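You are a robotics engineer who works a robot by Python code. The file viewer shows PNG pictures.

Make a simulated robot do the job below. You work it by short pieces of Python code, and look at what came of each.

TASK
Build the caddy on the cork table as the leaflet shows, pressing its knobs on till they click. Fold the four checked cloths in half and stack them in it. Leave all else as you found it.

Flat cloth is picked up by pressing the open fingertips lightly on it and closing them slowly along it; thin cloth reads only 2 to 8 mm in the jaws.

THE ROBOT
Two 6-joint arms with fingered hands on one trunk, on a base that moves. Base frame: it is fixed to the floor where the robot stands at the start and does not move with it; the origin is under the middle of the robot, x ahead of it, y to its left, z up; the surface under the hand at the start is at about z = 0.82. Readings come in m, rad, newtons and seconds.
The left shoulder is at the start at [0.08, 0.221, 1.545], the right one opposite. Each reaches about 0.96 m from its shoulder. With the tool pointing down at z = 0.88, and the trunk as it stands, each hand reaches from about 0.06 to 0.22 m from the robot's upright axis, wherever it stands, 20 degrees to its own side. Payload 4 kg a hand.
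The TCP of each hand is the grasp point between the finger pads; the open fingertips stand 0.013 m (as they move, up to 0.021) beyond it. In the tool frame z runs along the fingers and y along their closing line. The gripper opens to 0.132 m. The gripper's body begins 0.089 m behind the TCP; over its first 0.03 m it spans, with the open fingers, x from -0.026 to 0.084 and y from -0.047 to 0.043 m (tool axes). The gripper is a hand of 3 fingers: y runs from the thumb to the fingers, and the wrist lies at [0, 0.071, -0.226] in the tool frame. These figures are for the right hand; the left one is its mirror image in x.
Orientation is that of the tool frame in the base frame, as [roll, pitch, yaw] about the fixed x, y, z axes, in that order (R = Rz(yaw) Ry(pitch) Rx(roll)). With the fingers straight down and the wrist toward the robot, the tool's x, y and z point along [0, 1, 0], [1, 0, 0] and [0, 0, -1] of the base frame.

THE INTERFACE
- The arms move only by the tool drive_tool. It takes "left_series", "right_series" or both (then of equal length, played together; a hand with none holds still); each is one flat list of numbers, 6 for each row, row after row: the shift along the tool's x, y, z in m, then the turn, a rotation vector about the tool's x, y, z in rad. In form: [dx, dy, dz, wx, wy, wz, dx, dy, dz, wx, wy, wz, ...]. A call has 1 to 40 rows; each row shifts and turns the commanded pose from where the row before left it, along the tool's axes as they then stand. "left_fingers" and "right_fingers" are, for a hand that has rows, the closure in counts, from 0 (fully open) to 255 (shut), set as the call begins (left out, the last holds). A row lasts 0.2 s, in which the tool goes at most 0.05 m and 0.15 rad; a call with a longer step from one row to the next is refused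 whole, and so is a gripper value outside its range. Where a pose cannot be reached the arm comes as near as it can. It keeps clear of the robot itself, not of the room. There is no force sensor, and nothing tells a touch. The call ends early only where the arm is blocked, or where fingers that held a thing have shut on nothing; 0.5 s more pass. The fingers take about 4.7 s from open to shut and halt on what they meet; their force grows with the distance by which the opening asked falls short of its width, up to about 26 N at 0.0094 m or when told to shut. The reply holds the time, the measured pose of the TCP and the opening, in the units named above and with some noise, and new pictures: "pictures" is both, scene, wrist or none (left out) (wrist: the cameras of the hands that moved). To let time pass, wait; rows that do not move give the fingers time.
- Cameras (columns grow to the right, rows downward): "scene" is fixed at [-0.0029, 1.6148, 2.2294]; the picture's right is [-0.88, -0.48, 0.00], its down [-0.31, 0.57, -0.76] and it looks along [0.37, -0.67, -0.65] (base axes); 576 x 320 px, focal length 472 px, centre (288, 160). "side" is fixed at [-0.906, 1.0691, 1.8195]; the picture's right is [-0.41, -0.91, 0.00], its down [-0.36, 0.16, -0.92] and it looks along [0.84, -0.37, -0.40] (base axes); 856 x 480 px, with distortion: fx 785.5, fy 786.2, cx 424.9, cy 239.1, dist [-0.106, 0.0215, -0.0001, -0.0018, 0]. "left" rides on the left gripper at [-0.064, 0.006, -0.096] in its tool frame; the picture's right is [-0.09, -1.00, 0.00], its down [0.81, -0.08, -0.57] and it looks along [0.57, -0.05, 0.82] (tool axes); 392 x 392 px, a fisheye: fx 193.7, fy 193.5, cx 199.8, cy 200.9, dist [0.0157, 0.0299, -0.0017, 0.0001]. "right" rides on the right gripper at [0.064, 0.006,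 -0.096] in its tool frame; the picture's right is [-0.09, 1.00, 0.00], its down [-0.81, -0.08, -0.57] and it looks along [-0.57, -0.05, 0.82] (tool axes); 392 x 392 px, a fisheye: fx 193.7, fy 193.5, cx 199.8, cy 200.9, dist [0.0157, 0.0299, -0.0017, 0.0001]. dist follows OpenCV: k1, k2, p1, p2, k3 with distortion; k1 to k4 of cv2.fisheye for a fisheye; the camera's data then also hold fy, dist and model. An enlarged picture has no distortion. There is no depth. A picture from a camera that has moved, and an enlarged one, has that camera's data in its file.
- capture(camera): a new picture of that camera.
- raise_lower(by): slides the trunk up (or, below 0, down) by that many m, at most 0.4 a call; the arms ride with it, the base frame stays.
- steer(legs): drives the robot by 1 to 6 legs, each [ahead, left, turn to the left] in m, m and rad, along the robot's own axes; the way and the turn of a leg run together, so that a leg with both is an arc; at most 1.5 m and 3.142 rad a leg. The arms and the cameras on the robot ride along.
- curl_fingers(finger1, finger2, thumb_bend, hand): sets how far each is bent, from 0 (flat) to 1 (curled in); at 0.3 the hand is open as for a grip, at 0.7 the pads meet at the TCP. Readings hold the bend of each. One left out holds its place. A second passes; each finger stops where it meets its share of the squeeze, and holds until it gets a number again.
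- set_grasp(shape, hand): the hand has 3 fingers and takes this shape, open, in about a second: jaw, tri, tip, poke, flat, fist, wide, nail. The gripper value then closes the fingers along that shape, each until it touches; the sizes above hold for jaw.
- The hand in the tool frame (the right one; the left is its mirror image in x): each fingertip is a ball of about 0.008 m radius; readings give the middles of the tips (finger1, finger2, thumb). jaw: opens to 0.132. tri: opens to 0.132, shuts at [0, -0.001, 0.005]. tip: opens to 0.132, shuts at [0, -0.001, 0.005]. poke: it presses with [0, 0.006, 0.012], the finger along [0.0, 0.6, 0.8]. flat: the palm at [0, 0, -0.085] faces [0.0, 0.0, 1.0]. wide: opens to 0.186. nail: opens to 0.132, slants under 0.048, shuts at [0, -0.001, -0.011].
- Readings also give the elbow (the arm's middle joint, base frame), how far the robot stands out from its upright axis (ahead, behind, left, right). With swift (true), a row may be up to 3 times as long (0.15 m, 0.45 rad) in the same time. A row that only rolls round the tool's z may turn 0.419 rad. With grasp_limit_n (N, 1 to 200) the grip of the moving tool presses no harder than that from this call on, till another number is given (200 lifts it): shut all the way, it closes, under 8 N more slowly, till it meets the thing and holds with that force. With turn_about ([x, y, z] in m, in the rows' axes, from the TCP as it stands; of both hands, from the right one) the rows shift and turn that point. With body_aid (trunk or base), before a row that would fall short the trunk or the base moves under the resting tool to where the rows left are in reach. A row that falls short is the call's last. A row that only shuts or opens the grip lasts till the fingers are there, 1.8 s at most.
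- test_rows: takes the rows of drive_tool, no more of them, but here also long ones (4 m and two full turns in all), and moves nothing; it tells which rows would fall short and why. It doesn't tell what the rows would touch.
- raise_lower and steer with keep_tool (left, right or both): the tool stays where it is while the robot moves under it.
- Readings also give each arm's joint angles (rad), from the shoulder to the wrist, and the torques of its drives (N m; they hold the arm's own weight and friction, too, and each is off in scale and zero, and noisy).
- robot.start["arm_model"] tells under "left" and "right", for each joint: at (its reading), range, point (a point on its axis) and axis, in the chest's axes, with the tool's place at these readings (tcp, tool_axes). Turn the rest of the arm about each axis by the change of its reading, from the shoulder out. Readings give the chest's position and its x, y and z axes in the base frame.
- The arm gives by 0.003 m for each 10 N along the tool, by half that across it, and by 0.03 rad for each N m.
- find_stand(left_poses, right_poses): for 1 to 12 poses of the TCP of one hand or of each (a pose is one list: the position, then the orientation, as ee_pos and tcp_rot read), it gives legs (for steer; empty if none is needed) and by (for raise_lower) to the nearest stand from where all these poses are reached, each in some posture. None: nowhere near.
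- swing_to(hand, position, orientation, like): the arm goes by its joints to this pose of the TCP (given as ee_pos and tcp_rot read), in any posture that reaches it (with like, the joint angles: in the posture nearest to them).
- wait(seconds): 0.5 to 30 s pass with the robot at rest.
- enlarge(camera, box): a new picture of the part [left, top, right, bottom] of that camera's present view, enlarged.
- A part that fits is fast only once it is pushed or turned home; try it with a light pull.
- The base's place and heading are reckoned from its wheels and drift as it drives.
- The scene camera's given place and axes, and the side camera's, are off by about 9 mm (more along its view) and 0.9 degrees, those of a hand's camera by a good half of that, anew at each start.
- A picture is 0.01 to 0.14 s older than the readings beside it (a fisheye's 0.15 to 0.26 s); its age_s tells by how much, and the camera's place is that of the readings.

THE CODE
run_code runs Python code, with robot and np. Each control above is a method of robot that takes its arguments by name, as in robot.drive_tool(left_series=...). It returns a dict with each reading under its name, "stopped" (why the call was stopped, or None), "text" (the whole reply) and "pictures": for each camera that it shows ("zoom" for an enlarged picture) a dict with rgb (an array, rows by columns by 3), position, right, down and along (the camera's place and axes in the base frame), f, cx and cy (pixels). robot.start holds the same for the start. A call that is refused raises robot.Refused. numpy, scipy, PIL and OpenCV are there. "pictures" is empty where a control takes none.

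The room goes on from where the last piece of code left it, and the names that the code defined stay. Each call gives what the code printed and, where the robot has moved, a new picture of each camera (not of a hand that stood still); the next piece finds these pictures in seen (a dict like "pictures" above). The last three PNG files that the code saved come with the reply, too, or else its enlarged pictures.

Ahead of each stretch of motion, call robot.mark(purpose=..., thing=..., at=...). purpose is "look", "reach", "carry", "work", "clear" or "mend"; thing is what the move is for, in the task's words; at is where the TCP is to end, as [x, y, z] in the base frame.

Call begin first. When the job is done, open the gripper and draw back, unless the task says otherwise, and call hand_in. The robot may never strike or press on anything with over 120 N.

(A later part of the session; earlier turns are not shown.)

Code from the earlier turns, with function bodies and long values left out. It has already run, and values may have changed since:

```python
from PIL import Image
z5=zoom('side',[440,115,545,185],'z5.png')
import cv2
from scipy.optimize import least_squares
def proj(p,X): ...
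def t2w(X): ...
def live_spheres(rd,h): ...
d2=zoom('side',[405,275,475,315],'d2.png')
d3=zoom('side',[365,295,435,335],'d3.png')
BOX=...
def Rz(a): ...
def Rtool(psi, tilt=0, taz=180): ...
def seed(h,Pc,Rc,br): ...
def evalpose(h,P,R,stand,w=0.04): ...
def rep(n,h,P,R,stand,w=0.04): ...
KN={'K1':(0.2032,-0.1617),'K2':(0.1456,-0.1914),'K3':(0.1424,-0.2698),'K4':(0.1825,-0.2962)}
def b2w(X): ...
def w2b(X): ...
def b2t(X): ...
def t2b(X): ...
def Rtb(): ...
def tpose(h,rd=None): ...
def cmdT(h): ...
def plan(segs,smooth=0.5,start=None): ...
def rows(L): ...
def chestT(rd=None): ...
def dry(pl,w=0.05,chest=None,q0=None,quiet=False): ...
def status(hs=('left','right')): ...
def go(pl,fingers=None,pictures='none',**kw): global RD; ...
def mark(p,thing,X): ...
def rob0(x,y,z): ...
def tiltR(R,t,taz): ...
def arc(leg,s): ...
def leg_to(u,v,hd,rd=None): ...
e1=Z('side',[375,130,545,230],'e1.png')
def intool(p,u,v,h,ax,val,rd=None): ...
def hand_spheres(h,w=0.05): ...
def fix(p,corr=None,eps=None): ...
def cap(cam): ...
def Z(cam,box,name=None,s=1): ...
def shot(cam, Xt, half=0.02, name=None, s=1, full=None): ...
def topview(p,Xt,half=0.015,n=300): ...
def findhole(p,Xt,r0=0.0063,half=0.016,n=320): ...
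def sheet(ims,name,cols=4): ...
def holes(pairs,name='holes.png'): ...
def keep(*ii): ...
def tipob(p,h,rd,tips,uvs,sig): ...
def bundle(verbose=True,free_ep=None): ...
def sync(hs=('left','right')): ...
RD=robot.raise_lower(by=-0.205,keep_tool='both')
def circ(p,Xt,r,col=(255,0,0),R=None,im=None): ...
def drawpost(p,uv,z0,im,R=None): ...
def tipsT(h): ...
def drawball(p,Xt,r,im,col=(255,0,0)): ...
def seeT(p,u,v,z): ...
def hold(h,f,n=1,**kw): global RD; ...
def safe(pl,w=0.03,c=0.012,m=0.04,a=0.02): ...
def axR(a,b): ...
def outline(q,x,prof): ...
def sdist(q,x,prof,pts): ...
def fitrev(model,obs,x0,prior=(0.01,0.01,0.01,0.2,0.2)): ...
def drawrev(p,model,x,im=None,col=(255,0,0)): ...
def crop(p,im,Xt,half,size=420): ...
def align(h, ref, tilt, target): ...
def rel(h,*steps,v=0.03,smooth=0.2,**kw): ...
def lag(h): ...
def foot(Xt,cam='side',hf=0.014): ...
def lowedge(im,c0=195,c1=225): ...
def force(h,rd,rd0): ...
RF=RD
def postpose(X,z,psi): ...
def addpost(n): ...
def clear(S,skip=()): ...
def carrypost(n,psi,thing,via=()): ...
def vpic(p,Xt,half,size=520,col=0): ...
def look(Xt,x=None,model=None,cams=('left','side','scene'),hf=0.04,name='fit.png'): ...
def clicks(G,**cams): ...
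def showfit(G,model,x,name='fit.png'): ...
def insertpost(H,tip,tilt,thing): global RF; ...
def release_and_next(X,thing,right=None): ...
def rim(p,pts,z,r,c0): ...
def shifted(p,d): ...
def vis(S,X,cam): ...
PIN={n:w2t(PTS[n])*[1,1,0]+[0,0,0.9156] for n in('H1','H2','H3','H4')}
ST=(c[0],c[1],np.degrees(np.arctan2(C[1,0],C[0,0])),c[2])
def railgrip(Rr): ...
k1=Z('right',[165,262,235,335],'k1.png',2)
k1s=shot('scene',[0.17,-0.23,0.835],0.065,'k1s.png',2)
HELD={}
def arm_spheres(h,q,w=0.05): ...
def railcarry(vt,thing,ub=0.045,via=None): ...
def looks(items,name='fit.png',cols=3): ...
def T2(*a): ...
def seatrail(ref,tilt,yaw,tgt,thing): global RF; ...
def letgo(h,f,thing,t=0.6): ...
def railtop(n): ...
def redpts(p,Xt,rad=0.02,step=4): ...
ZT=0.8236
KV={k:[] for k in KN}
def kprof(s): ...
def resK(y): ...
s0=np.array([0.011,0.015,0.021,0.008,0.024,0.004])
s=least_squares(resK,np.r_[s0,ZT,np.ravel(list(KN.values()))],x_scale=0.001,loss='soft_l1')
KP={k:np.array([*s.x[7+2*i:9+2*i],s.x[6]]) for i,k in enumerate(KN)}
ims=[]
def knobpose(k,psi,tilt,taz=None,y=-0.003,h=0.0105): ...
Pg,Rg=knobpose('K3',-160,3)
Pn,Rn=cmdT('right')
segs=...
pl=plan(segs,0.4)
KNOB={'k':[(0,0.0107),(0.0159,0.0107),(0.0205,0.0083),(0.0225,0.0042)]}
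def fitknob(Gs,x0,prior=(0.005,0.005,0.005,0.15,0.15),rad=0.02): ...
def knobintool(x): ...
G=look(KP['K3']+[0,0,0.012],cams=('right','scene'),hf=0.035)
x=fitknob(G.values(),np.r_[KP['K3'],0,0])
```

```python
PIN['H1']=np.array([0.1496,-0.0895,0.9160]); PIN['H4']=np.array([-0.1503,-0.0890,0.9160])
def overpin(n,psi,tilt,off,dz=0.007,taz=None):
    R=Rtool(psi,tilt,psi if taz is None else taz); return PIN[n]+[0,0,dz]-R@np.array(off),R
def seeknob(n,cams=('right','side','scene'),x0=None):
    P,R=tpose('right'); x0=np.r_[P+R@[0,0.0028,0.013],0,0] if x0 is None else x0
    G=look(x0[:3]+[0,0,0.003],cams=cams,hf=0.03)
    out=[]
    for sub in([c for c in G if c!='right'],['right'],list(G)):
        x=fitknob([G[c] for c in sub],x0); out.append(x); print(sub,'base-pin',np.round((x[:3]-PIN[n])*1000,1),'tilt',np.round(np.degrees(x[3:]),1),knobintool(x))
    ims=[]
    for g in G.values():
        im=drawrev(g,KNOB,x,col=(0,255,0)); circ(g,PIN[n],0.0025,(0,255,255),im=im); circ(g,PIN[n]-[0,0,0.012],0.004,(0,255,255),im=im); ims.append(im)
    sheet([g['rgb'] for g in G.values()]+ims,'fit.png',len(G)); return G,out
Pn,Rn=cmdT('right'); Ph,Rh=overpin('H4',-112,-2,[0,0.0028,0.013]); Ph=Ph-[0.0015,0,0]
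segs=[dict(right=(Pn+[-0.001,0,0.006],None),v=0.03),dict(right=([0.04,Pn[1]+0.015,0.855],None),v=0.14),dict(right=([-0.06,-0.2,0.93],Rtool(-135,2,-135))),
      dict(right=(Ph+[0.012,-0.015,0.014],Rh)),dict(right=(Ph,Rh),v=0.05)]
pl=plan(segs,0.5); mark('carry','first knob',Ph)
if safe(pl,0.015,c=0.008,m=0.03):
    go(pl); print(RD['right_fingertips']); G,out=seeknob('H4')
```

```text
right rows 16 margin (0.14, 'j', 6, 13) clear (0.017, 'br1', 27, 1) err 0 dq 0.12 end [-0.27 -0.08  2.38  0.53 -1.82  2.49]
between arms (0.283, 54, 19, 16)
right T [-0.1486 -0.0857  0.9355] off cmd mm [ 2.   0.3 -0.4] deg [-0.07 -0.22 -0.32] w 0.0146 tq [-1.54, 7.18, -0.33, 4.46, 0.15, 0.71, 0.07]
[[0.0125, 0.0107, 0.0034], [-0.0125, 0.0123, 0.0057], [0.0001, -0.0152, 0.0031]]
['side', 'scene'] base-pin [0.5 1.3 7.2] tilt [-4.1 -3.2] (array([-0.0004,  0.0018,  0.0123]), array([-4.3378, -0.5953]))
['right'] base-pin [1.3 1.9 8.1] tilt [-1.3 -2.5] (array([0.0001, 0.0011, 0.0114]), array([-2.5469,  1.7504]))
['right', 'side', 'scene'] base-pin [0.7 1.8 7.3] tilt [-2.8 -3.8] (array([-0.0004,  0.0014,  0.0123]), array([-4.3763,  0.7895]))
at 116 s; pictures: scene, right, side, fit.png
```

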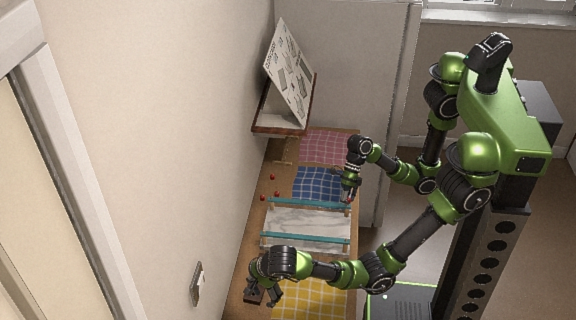

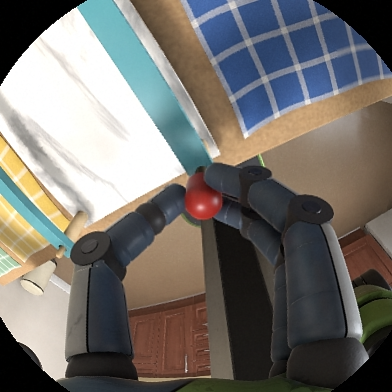

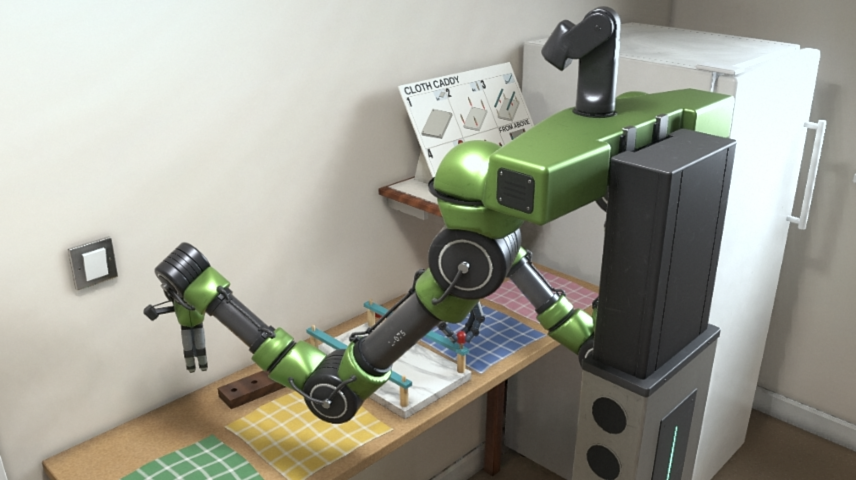

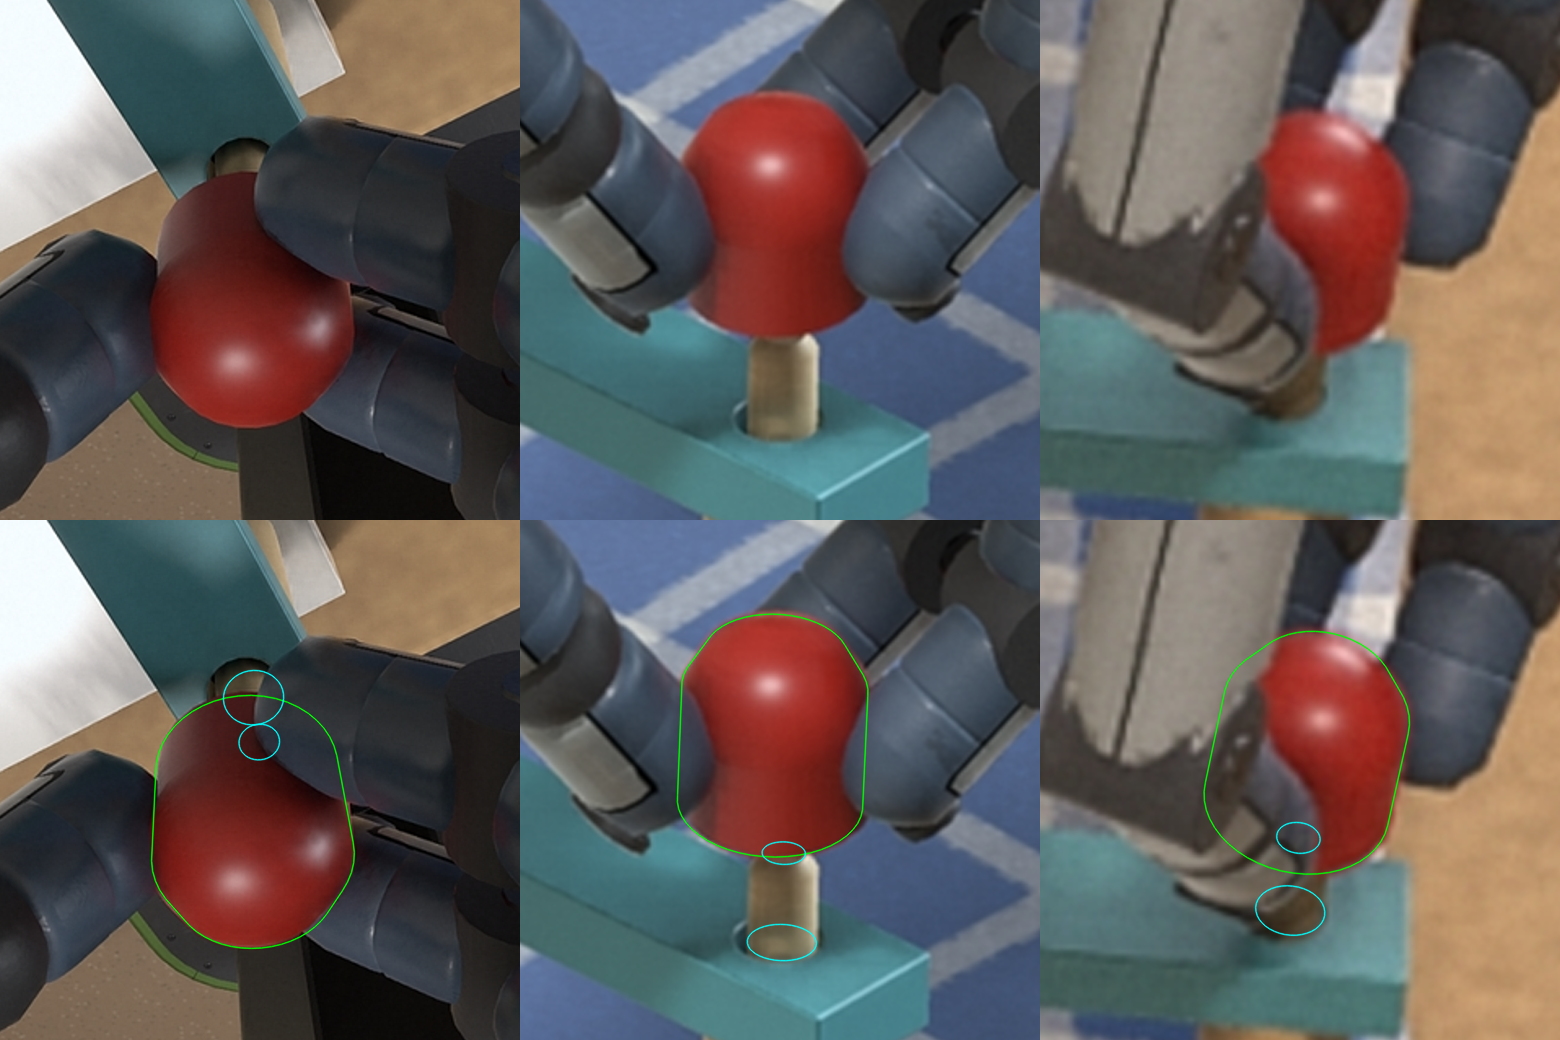

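```python
KM={'k':[(0,0.011),(0.0159,0.011),(0.0205,0.0085),(0.0228,0.0043)]}
ob3=clicks(G,right=dict(k=[(250,428),(152,320),(353,320),(160,240),(245,171),(190,190),(190,402),(333,380)]),
 side=dict(k=[(775,91),(712,115),(683,160),(838,116),(867,163),(780,338),(689,300),(872,297),(720,329),(845,325)]),
 scene=dict(k=[(1310,110),(1380,131),(1409,195),(1398,285),(1385,325),(1335,352),(1275,119)]))
for obs in(ob3[:1],ob3[1:],ob3):
    x=fitrev(KM,obs,np.r_[out[2][:3],0,0]); print(np.round((x[:3]-PIN['H4'])*1000,1),np.round(np.degrees(x[3:]),1),knobintool(x))
x=fitrev(KM,ob3[1:],np.r_[out[2][:3],0,0]); showfit(G,KM,x)
```

```text
rms mm 0.17
[-0.1  1.4  5.5] [-5.6 -4.2] (array([-0.001 ,  0.0019,  0.0141]), array([-5.7823, -1.592 ]))
rms mm 0.23
[-0.1  0.7  7. ] [-6.5 -0.7] (array([-0.0007,  0.0027,  0.0126]), array([-2.8675, -3.7551]))
rms mm 0.26
[0.1 1.  6.9] [-4.9 -1.3] (array([-0.0006,  0.0023,  0.0127]), array([-2.8054, -2.0614]))
rms mm 0.23
at 116 s; pictures: fit.png
```

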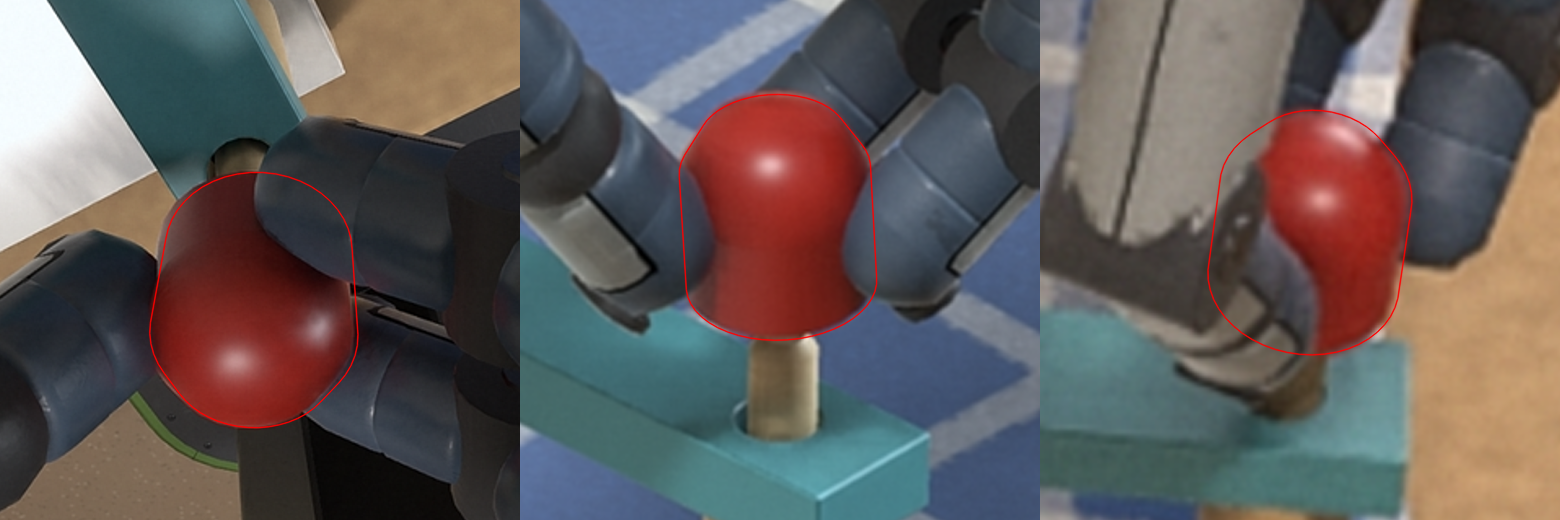

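```python
def knobdown(n,off,tilt,thing,depth=0.0135):
    global RF
    RF=RD; Pa,Rr=align('right',PIN[n]+np.array(off)/1000,np.radians(tilt),PIN[n]+[0,0,0.0015])
    mark('work',thing,Pa-[0,0,0.014])
    pl=plan([dict(right=(Pa,Rr),v=0.015,w=0.15),dict(right=(Pa-[0,0,0.003],Rr),v=0.012),dict(right=(Pa-[0,0,0.0015+depth],Rr),v=0.02)],0.2)
    if safe(pl,0.015,c=0.004,m=0.02): go(pl); print(RD['right_fingertips'],force('right',RD,RF))
def seat(n,cams=('right','side','scene')):
    x=np.r_[PIN[n][:2],0.9036,0,0]; return look(x[:3]+[0,0,0.008],x,KM,cams=cams,hf=0.025)
knobdown('H4',[0,0.8,7.0],[-5,-1.5],'first knob'); G=seat('H4')
```

```text
right rows 9 margin (0.18, 'j', 6, 0) clear (0.075, 'postH4', 18, 9) err 0 dq 0.03 end [-0.19 -0.12  2.33  0.64 -1.76  2.44]
between arms (0.283, 54, 19, 0)
right T [-0.1478 -0.0878  0.9167] off cmd mm [2.4 0.2 1.2] deg [-0.21 -0.41 -0.38] w 0.015 tq [-1.34, 6.27, -0.31, 3.82, 0.1, 0.72, 0.05]
[[0.0119, 0.0108, 0.0037], [-0.0124, 0.011, 0.0048], [0.0001, -0.0152, 0.0031]] [2.8 1.9]
at 118 s; pictures: scene, right, side, fit.png
```

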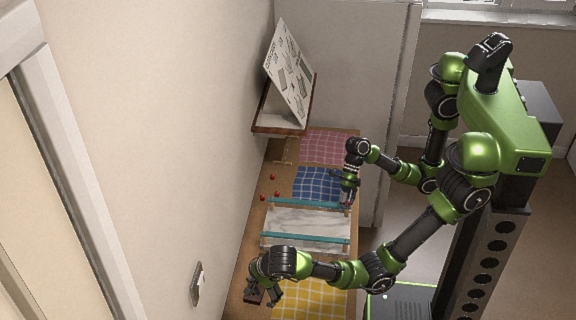

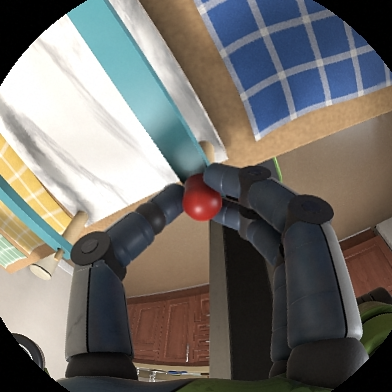

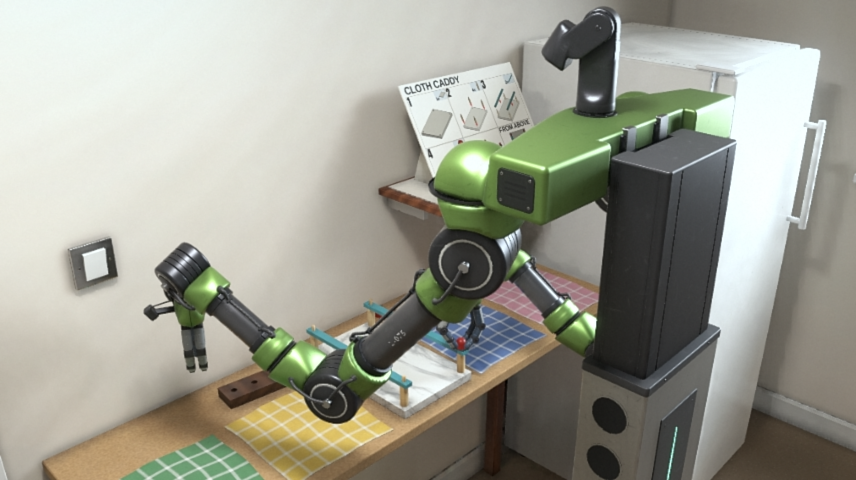

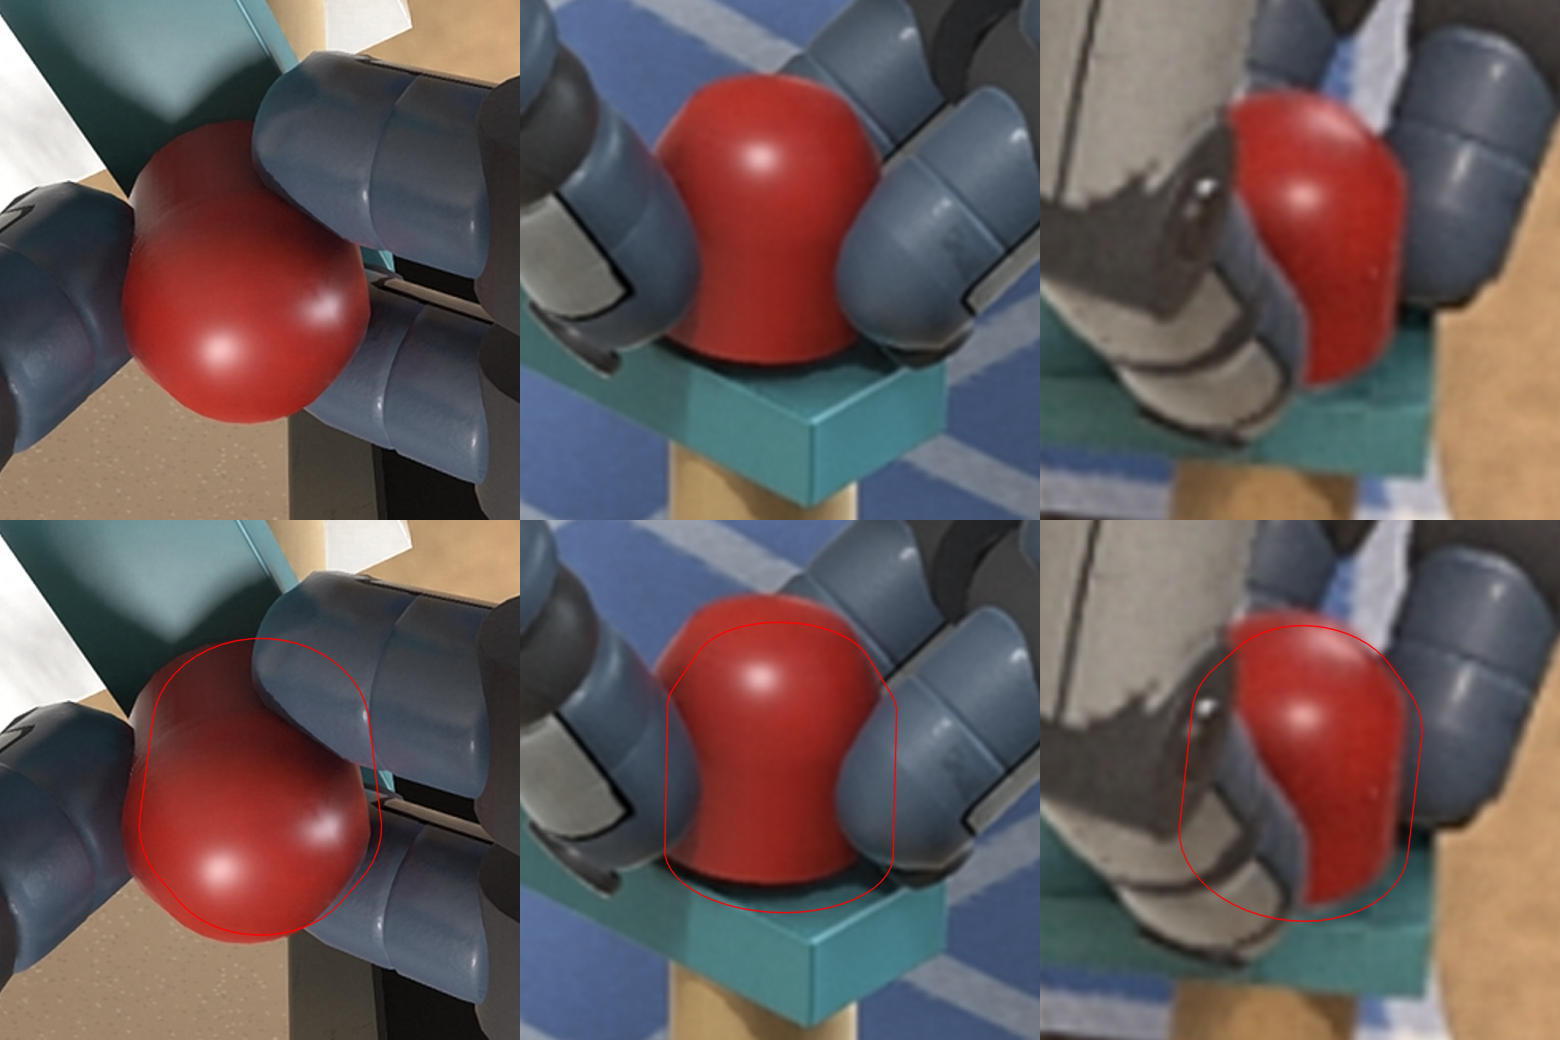

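```python
rel('right',[-0.001,0,-0.002],[0,0,-0.005],v=0.02); print(RD['right_fingertips'],force('right',RD,RF)); G=seat('H4')
```

```text
right T [-0.1487 -0.0877  0.9152] off cmd mm [2.6 0.2 6.7] deg [-0.24 -0.64 -0.38] w 0.0154 tq [-2.22, 1.78, -0.23, -1.12, -0.2, 0.49, 0.0]
[[0.0127, 0.0103, 0.0027], [-0.0119, 0.0102, 0.0031], [0.0001, -0.0152, 0.0031]] [16.8 16.8]
at 119 s; pictures: scene, side, fit.png
```

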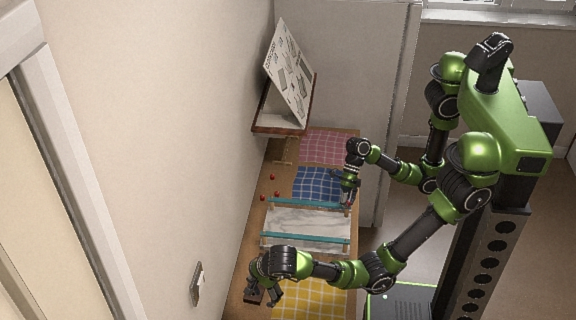

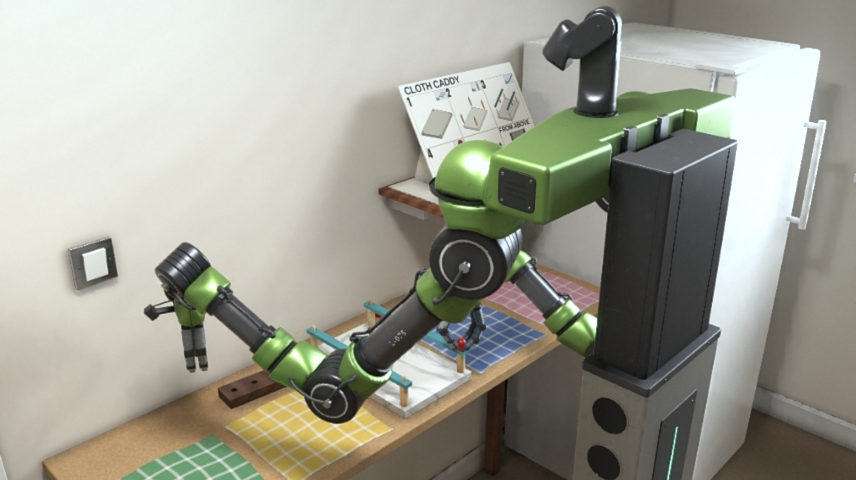

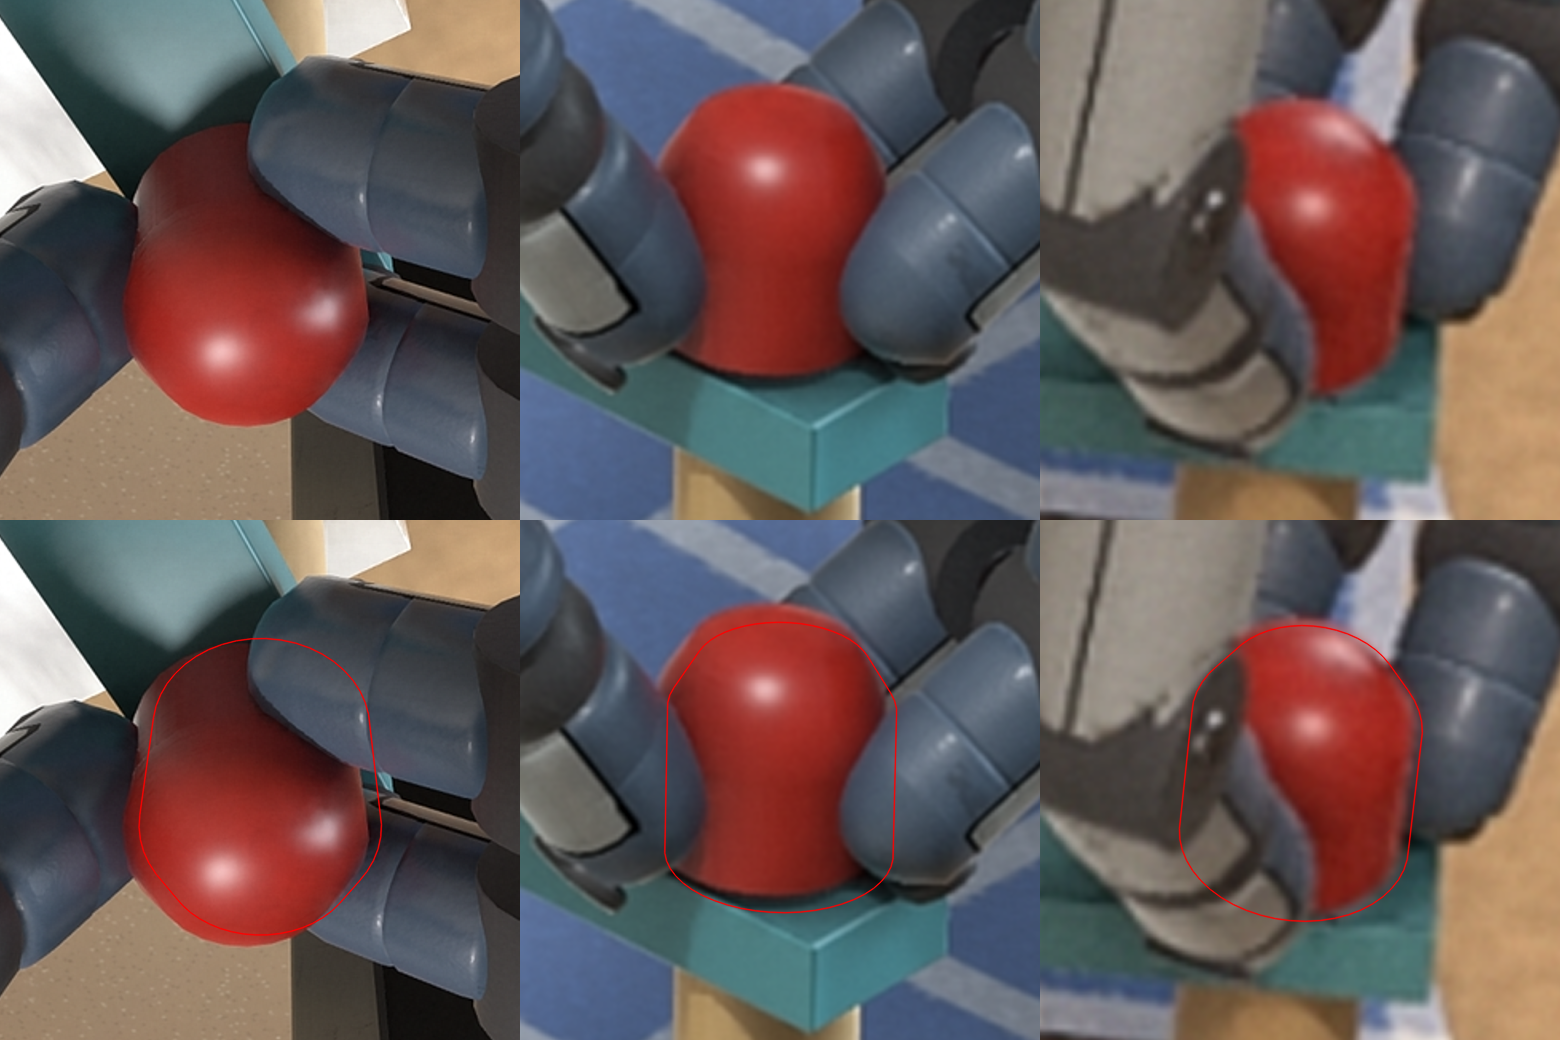

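```python
def topedge(g):
    im=cv2.GaussianBlur(g['rgb'].astype(np.float32),(0,0),1.5); s=(im[...,0]-im[...,1])[:,215:285].mean(1); on=np.where(s>0.5*s.max())[0]
    return on.min()/10.4,on.max()/10.4
e0=topedge(G['side'])
rel('right',[0,0,-0.004],v=0.015); print(RD['right_fingertips'],force('right',RD,RF)); G=seat('H4'); print(e0,topedge(G['side']))
```

```text
right T [-0.1487 -0.0877  0.9148] off cmd mm [ 2.6  0.2 10.3] deg [-0.37 -0.65 -0.37] w 0.0166 tq [-2.14, 0.02, -0.39, -3.8, -0.48, 0.37, -0.06]
[[0.0127, 0.0103, 0.0027], [-0.0119, 0.0102, 0.0031], [0.0002, -0.0146, 0.0016]] [22.3 24.9]
(np.float64(8.269230769230768), np.float64(35.67307692307692)) (np.float64(8.173076923076923), np.float64(35.67307692307692))
at 120 s; pictures: scene, side, fit.png
```

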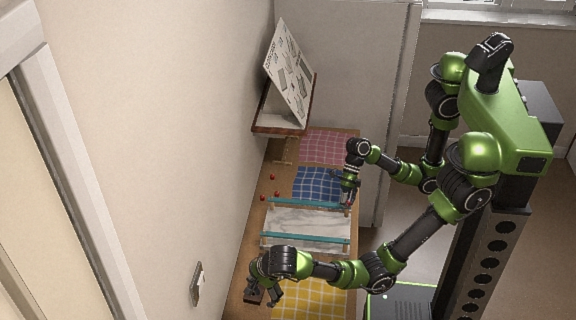

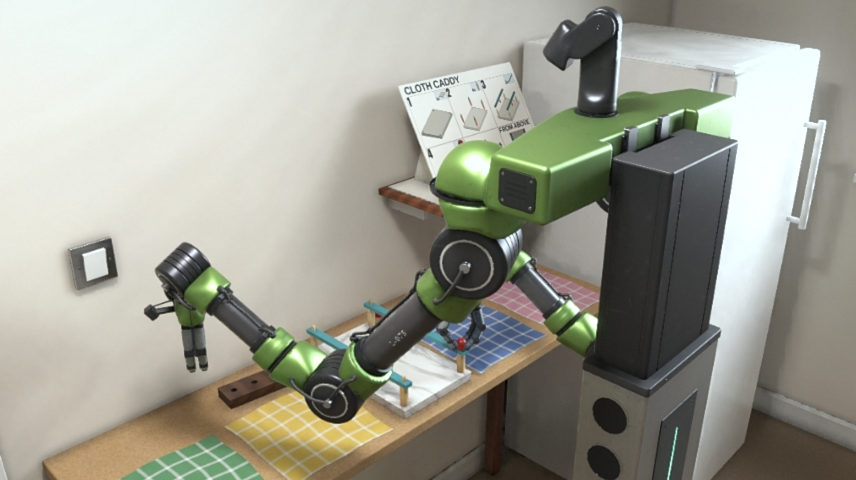

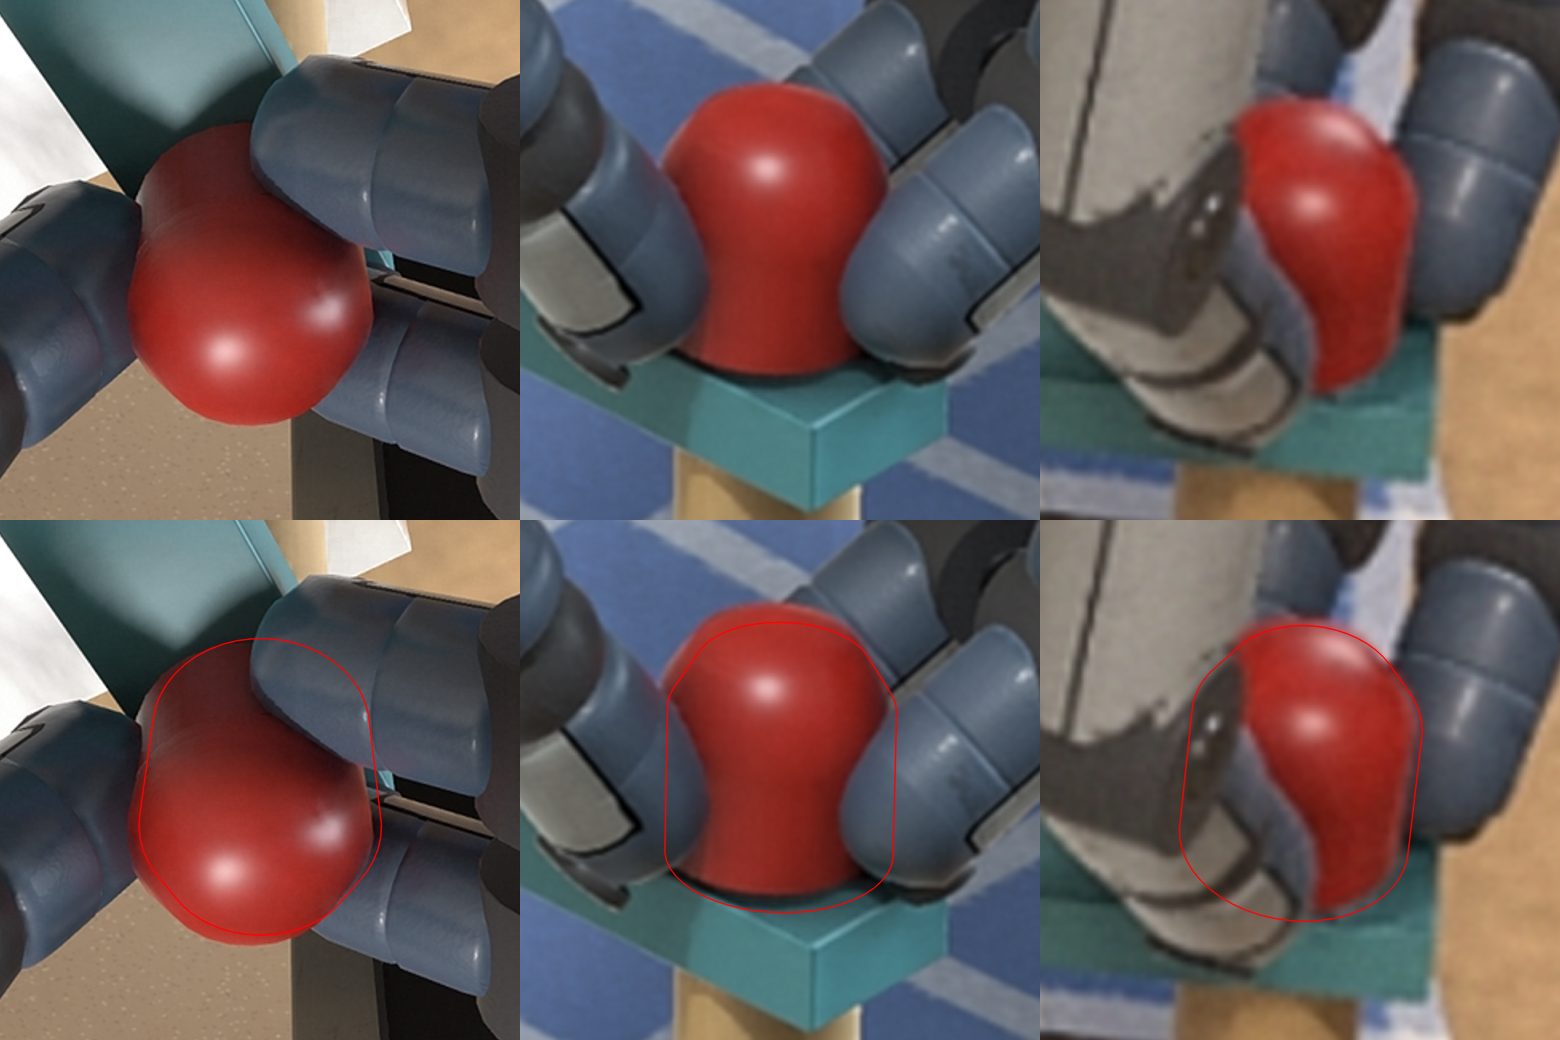

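```python
def column(n,cam='side'):
    Xt=PIN[n]*[1,1,0]+[0,0,0.885]; g=shot(cam,Xt,0.055,s=1 if cam=='side' else 2); return crop(g,g['rgb'],Xt,0.05,700)[:,150:550]
c0=column('H4')
mark('work','first knob (light pull)',cmdT('right')[0]+[0,0,0.0145])
rel('right',[0,0,0.0145],v=0.025); print(RD['right_fingertips'],force('right',RD,RF))
sheet([c0,column('H4'),column('H4','scene')],'fit.png',3)
```

```text
right T [-0.1493 -0.0869  0.9185] off cmd mm [ 1.9  1.  -0.5] deg [-0.24 -0.33 -0.37] w 0.0156 tq [-1.0, 7.27, -0.25, 5.33, 0.39, 0.7, 0.14]
[[0.0107, 0.0111, 0.0042], [-0.0121, 0.0118, 0.0037], [0.0004, -0.0138, 0.002]] [-0.3 -2.7]
at 121 s; pictures: scene, right, side, fit.png
```

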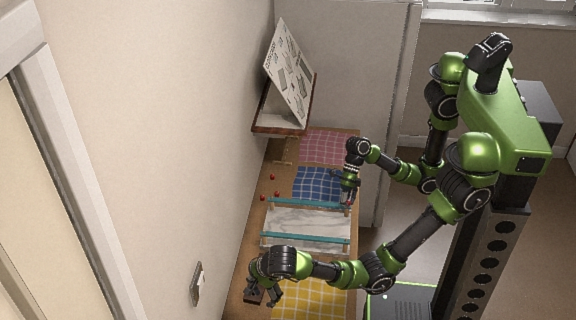

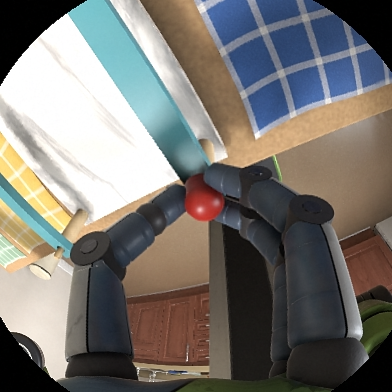

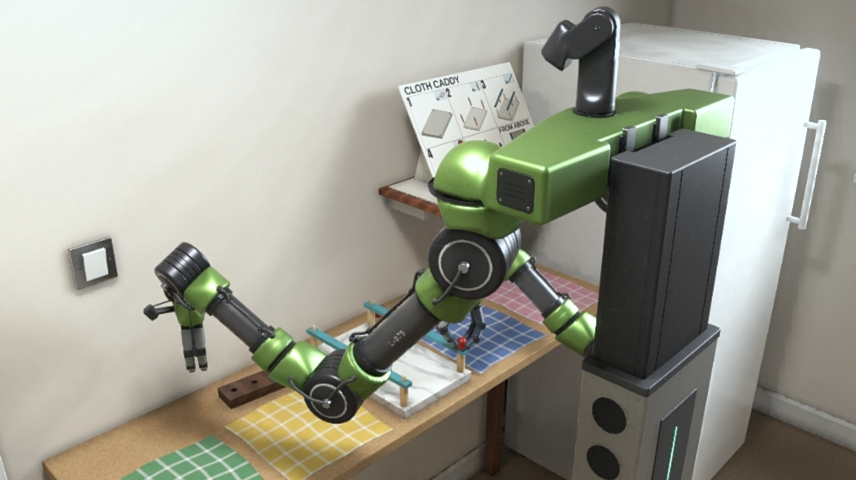

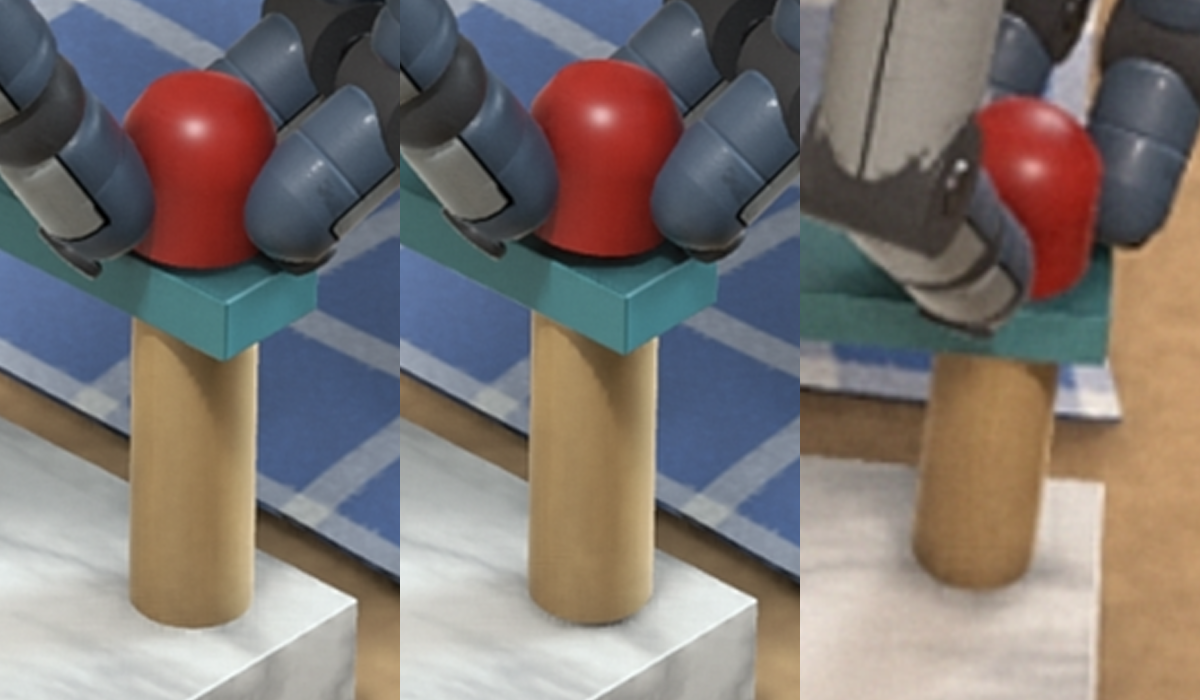

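```python
mark('work','first knob',cmdT('right')[0]-[0,0,0.006])
rel('right',[0,0,-0.0205],v=0.03); print(RD['right_fingertips'],force('right',RD,RF)); G=seat('H4'); print(e0,topedge(G['side']))
```

```text
right T [-0.149  -0.088   0.9133] off cmd mm [ 2.2 -0.1 14.8] deg [-0.3  -0.8  -0.38] w 0.0176 tq [-2.23, -3.66, -0.34, -7.31, -0.86, -0.11, -0.08]
[[0.0119, 0.0105, 0.0014], [-0.0125, 0.0103, 0.0017], [-0.0003, -0.0145, 0.0027]] [33.7 35.3]
(np.float64(8.269230769230768), np.float64(35.67307692307692)) (np.float64(8.269230769230768), np.float64(35.76923076923077))
at 123 s; pictures: scene, right, side, fit.png
```

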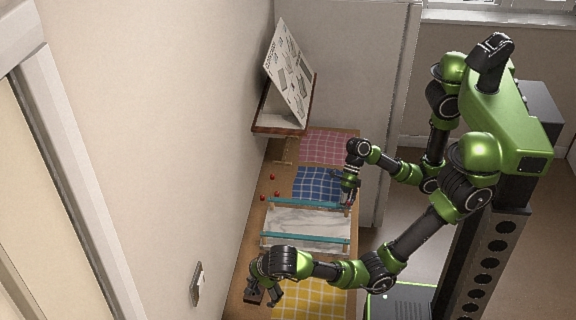

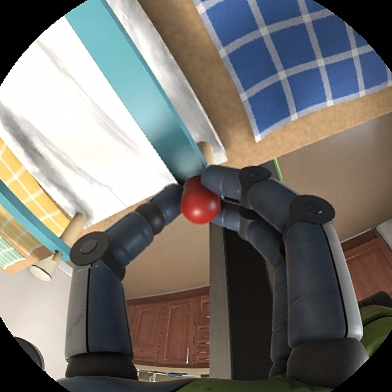

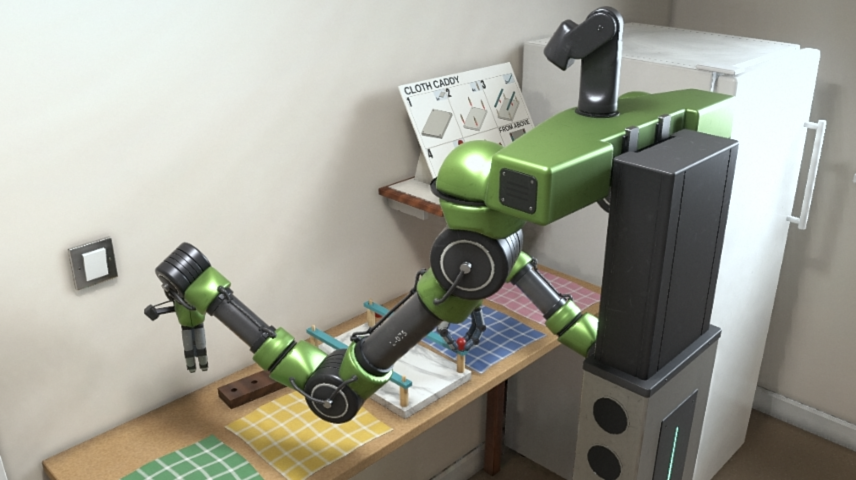

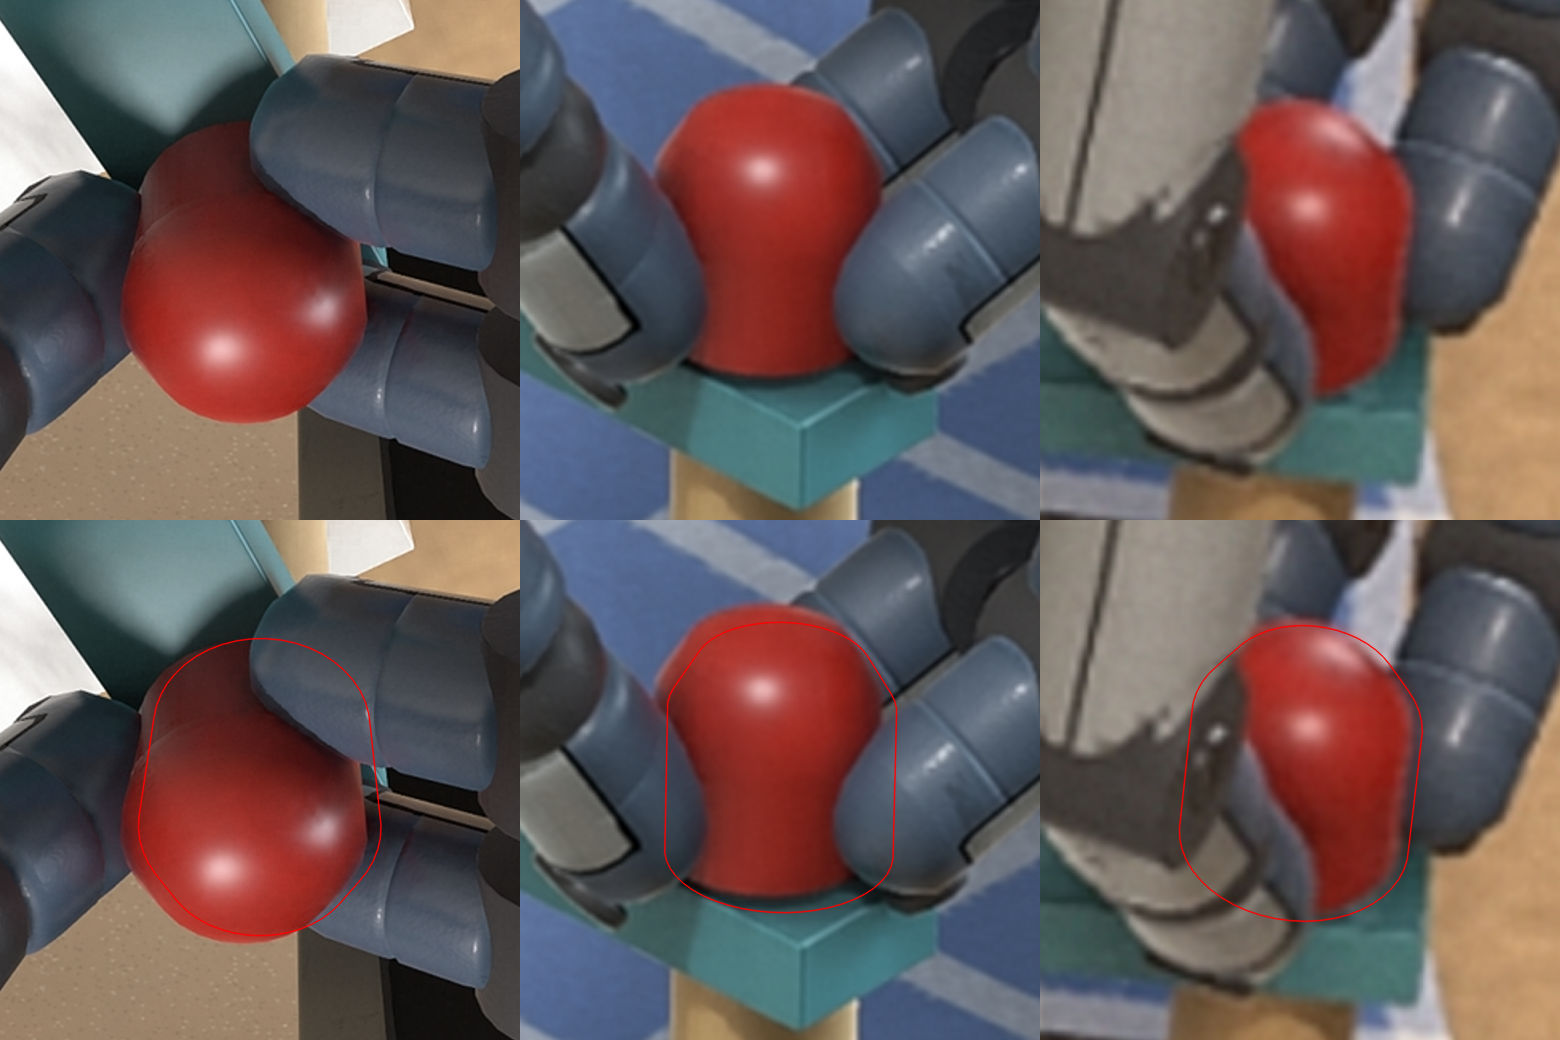

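```python
Xk=PIN['H4']*[1,1,0]+[0,0,0.905]
G=looks([('side',Xk,0.02),('left',Xk,0.025),('scene',Xk,0.02)],'fit.png')
im=Image.fromarray(z5['rgb'][160:420,295:525]).resize((920,1040),Image.BICUBIC); im.save('leaf.png')
print(z5['f'],e1['f'])
```

```text
5328.3 3744.2
at 123 s; pictures: fit.png, leaf.png
```

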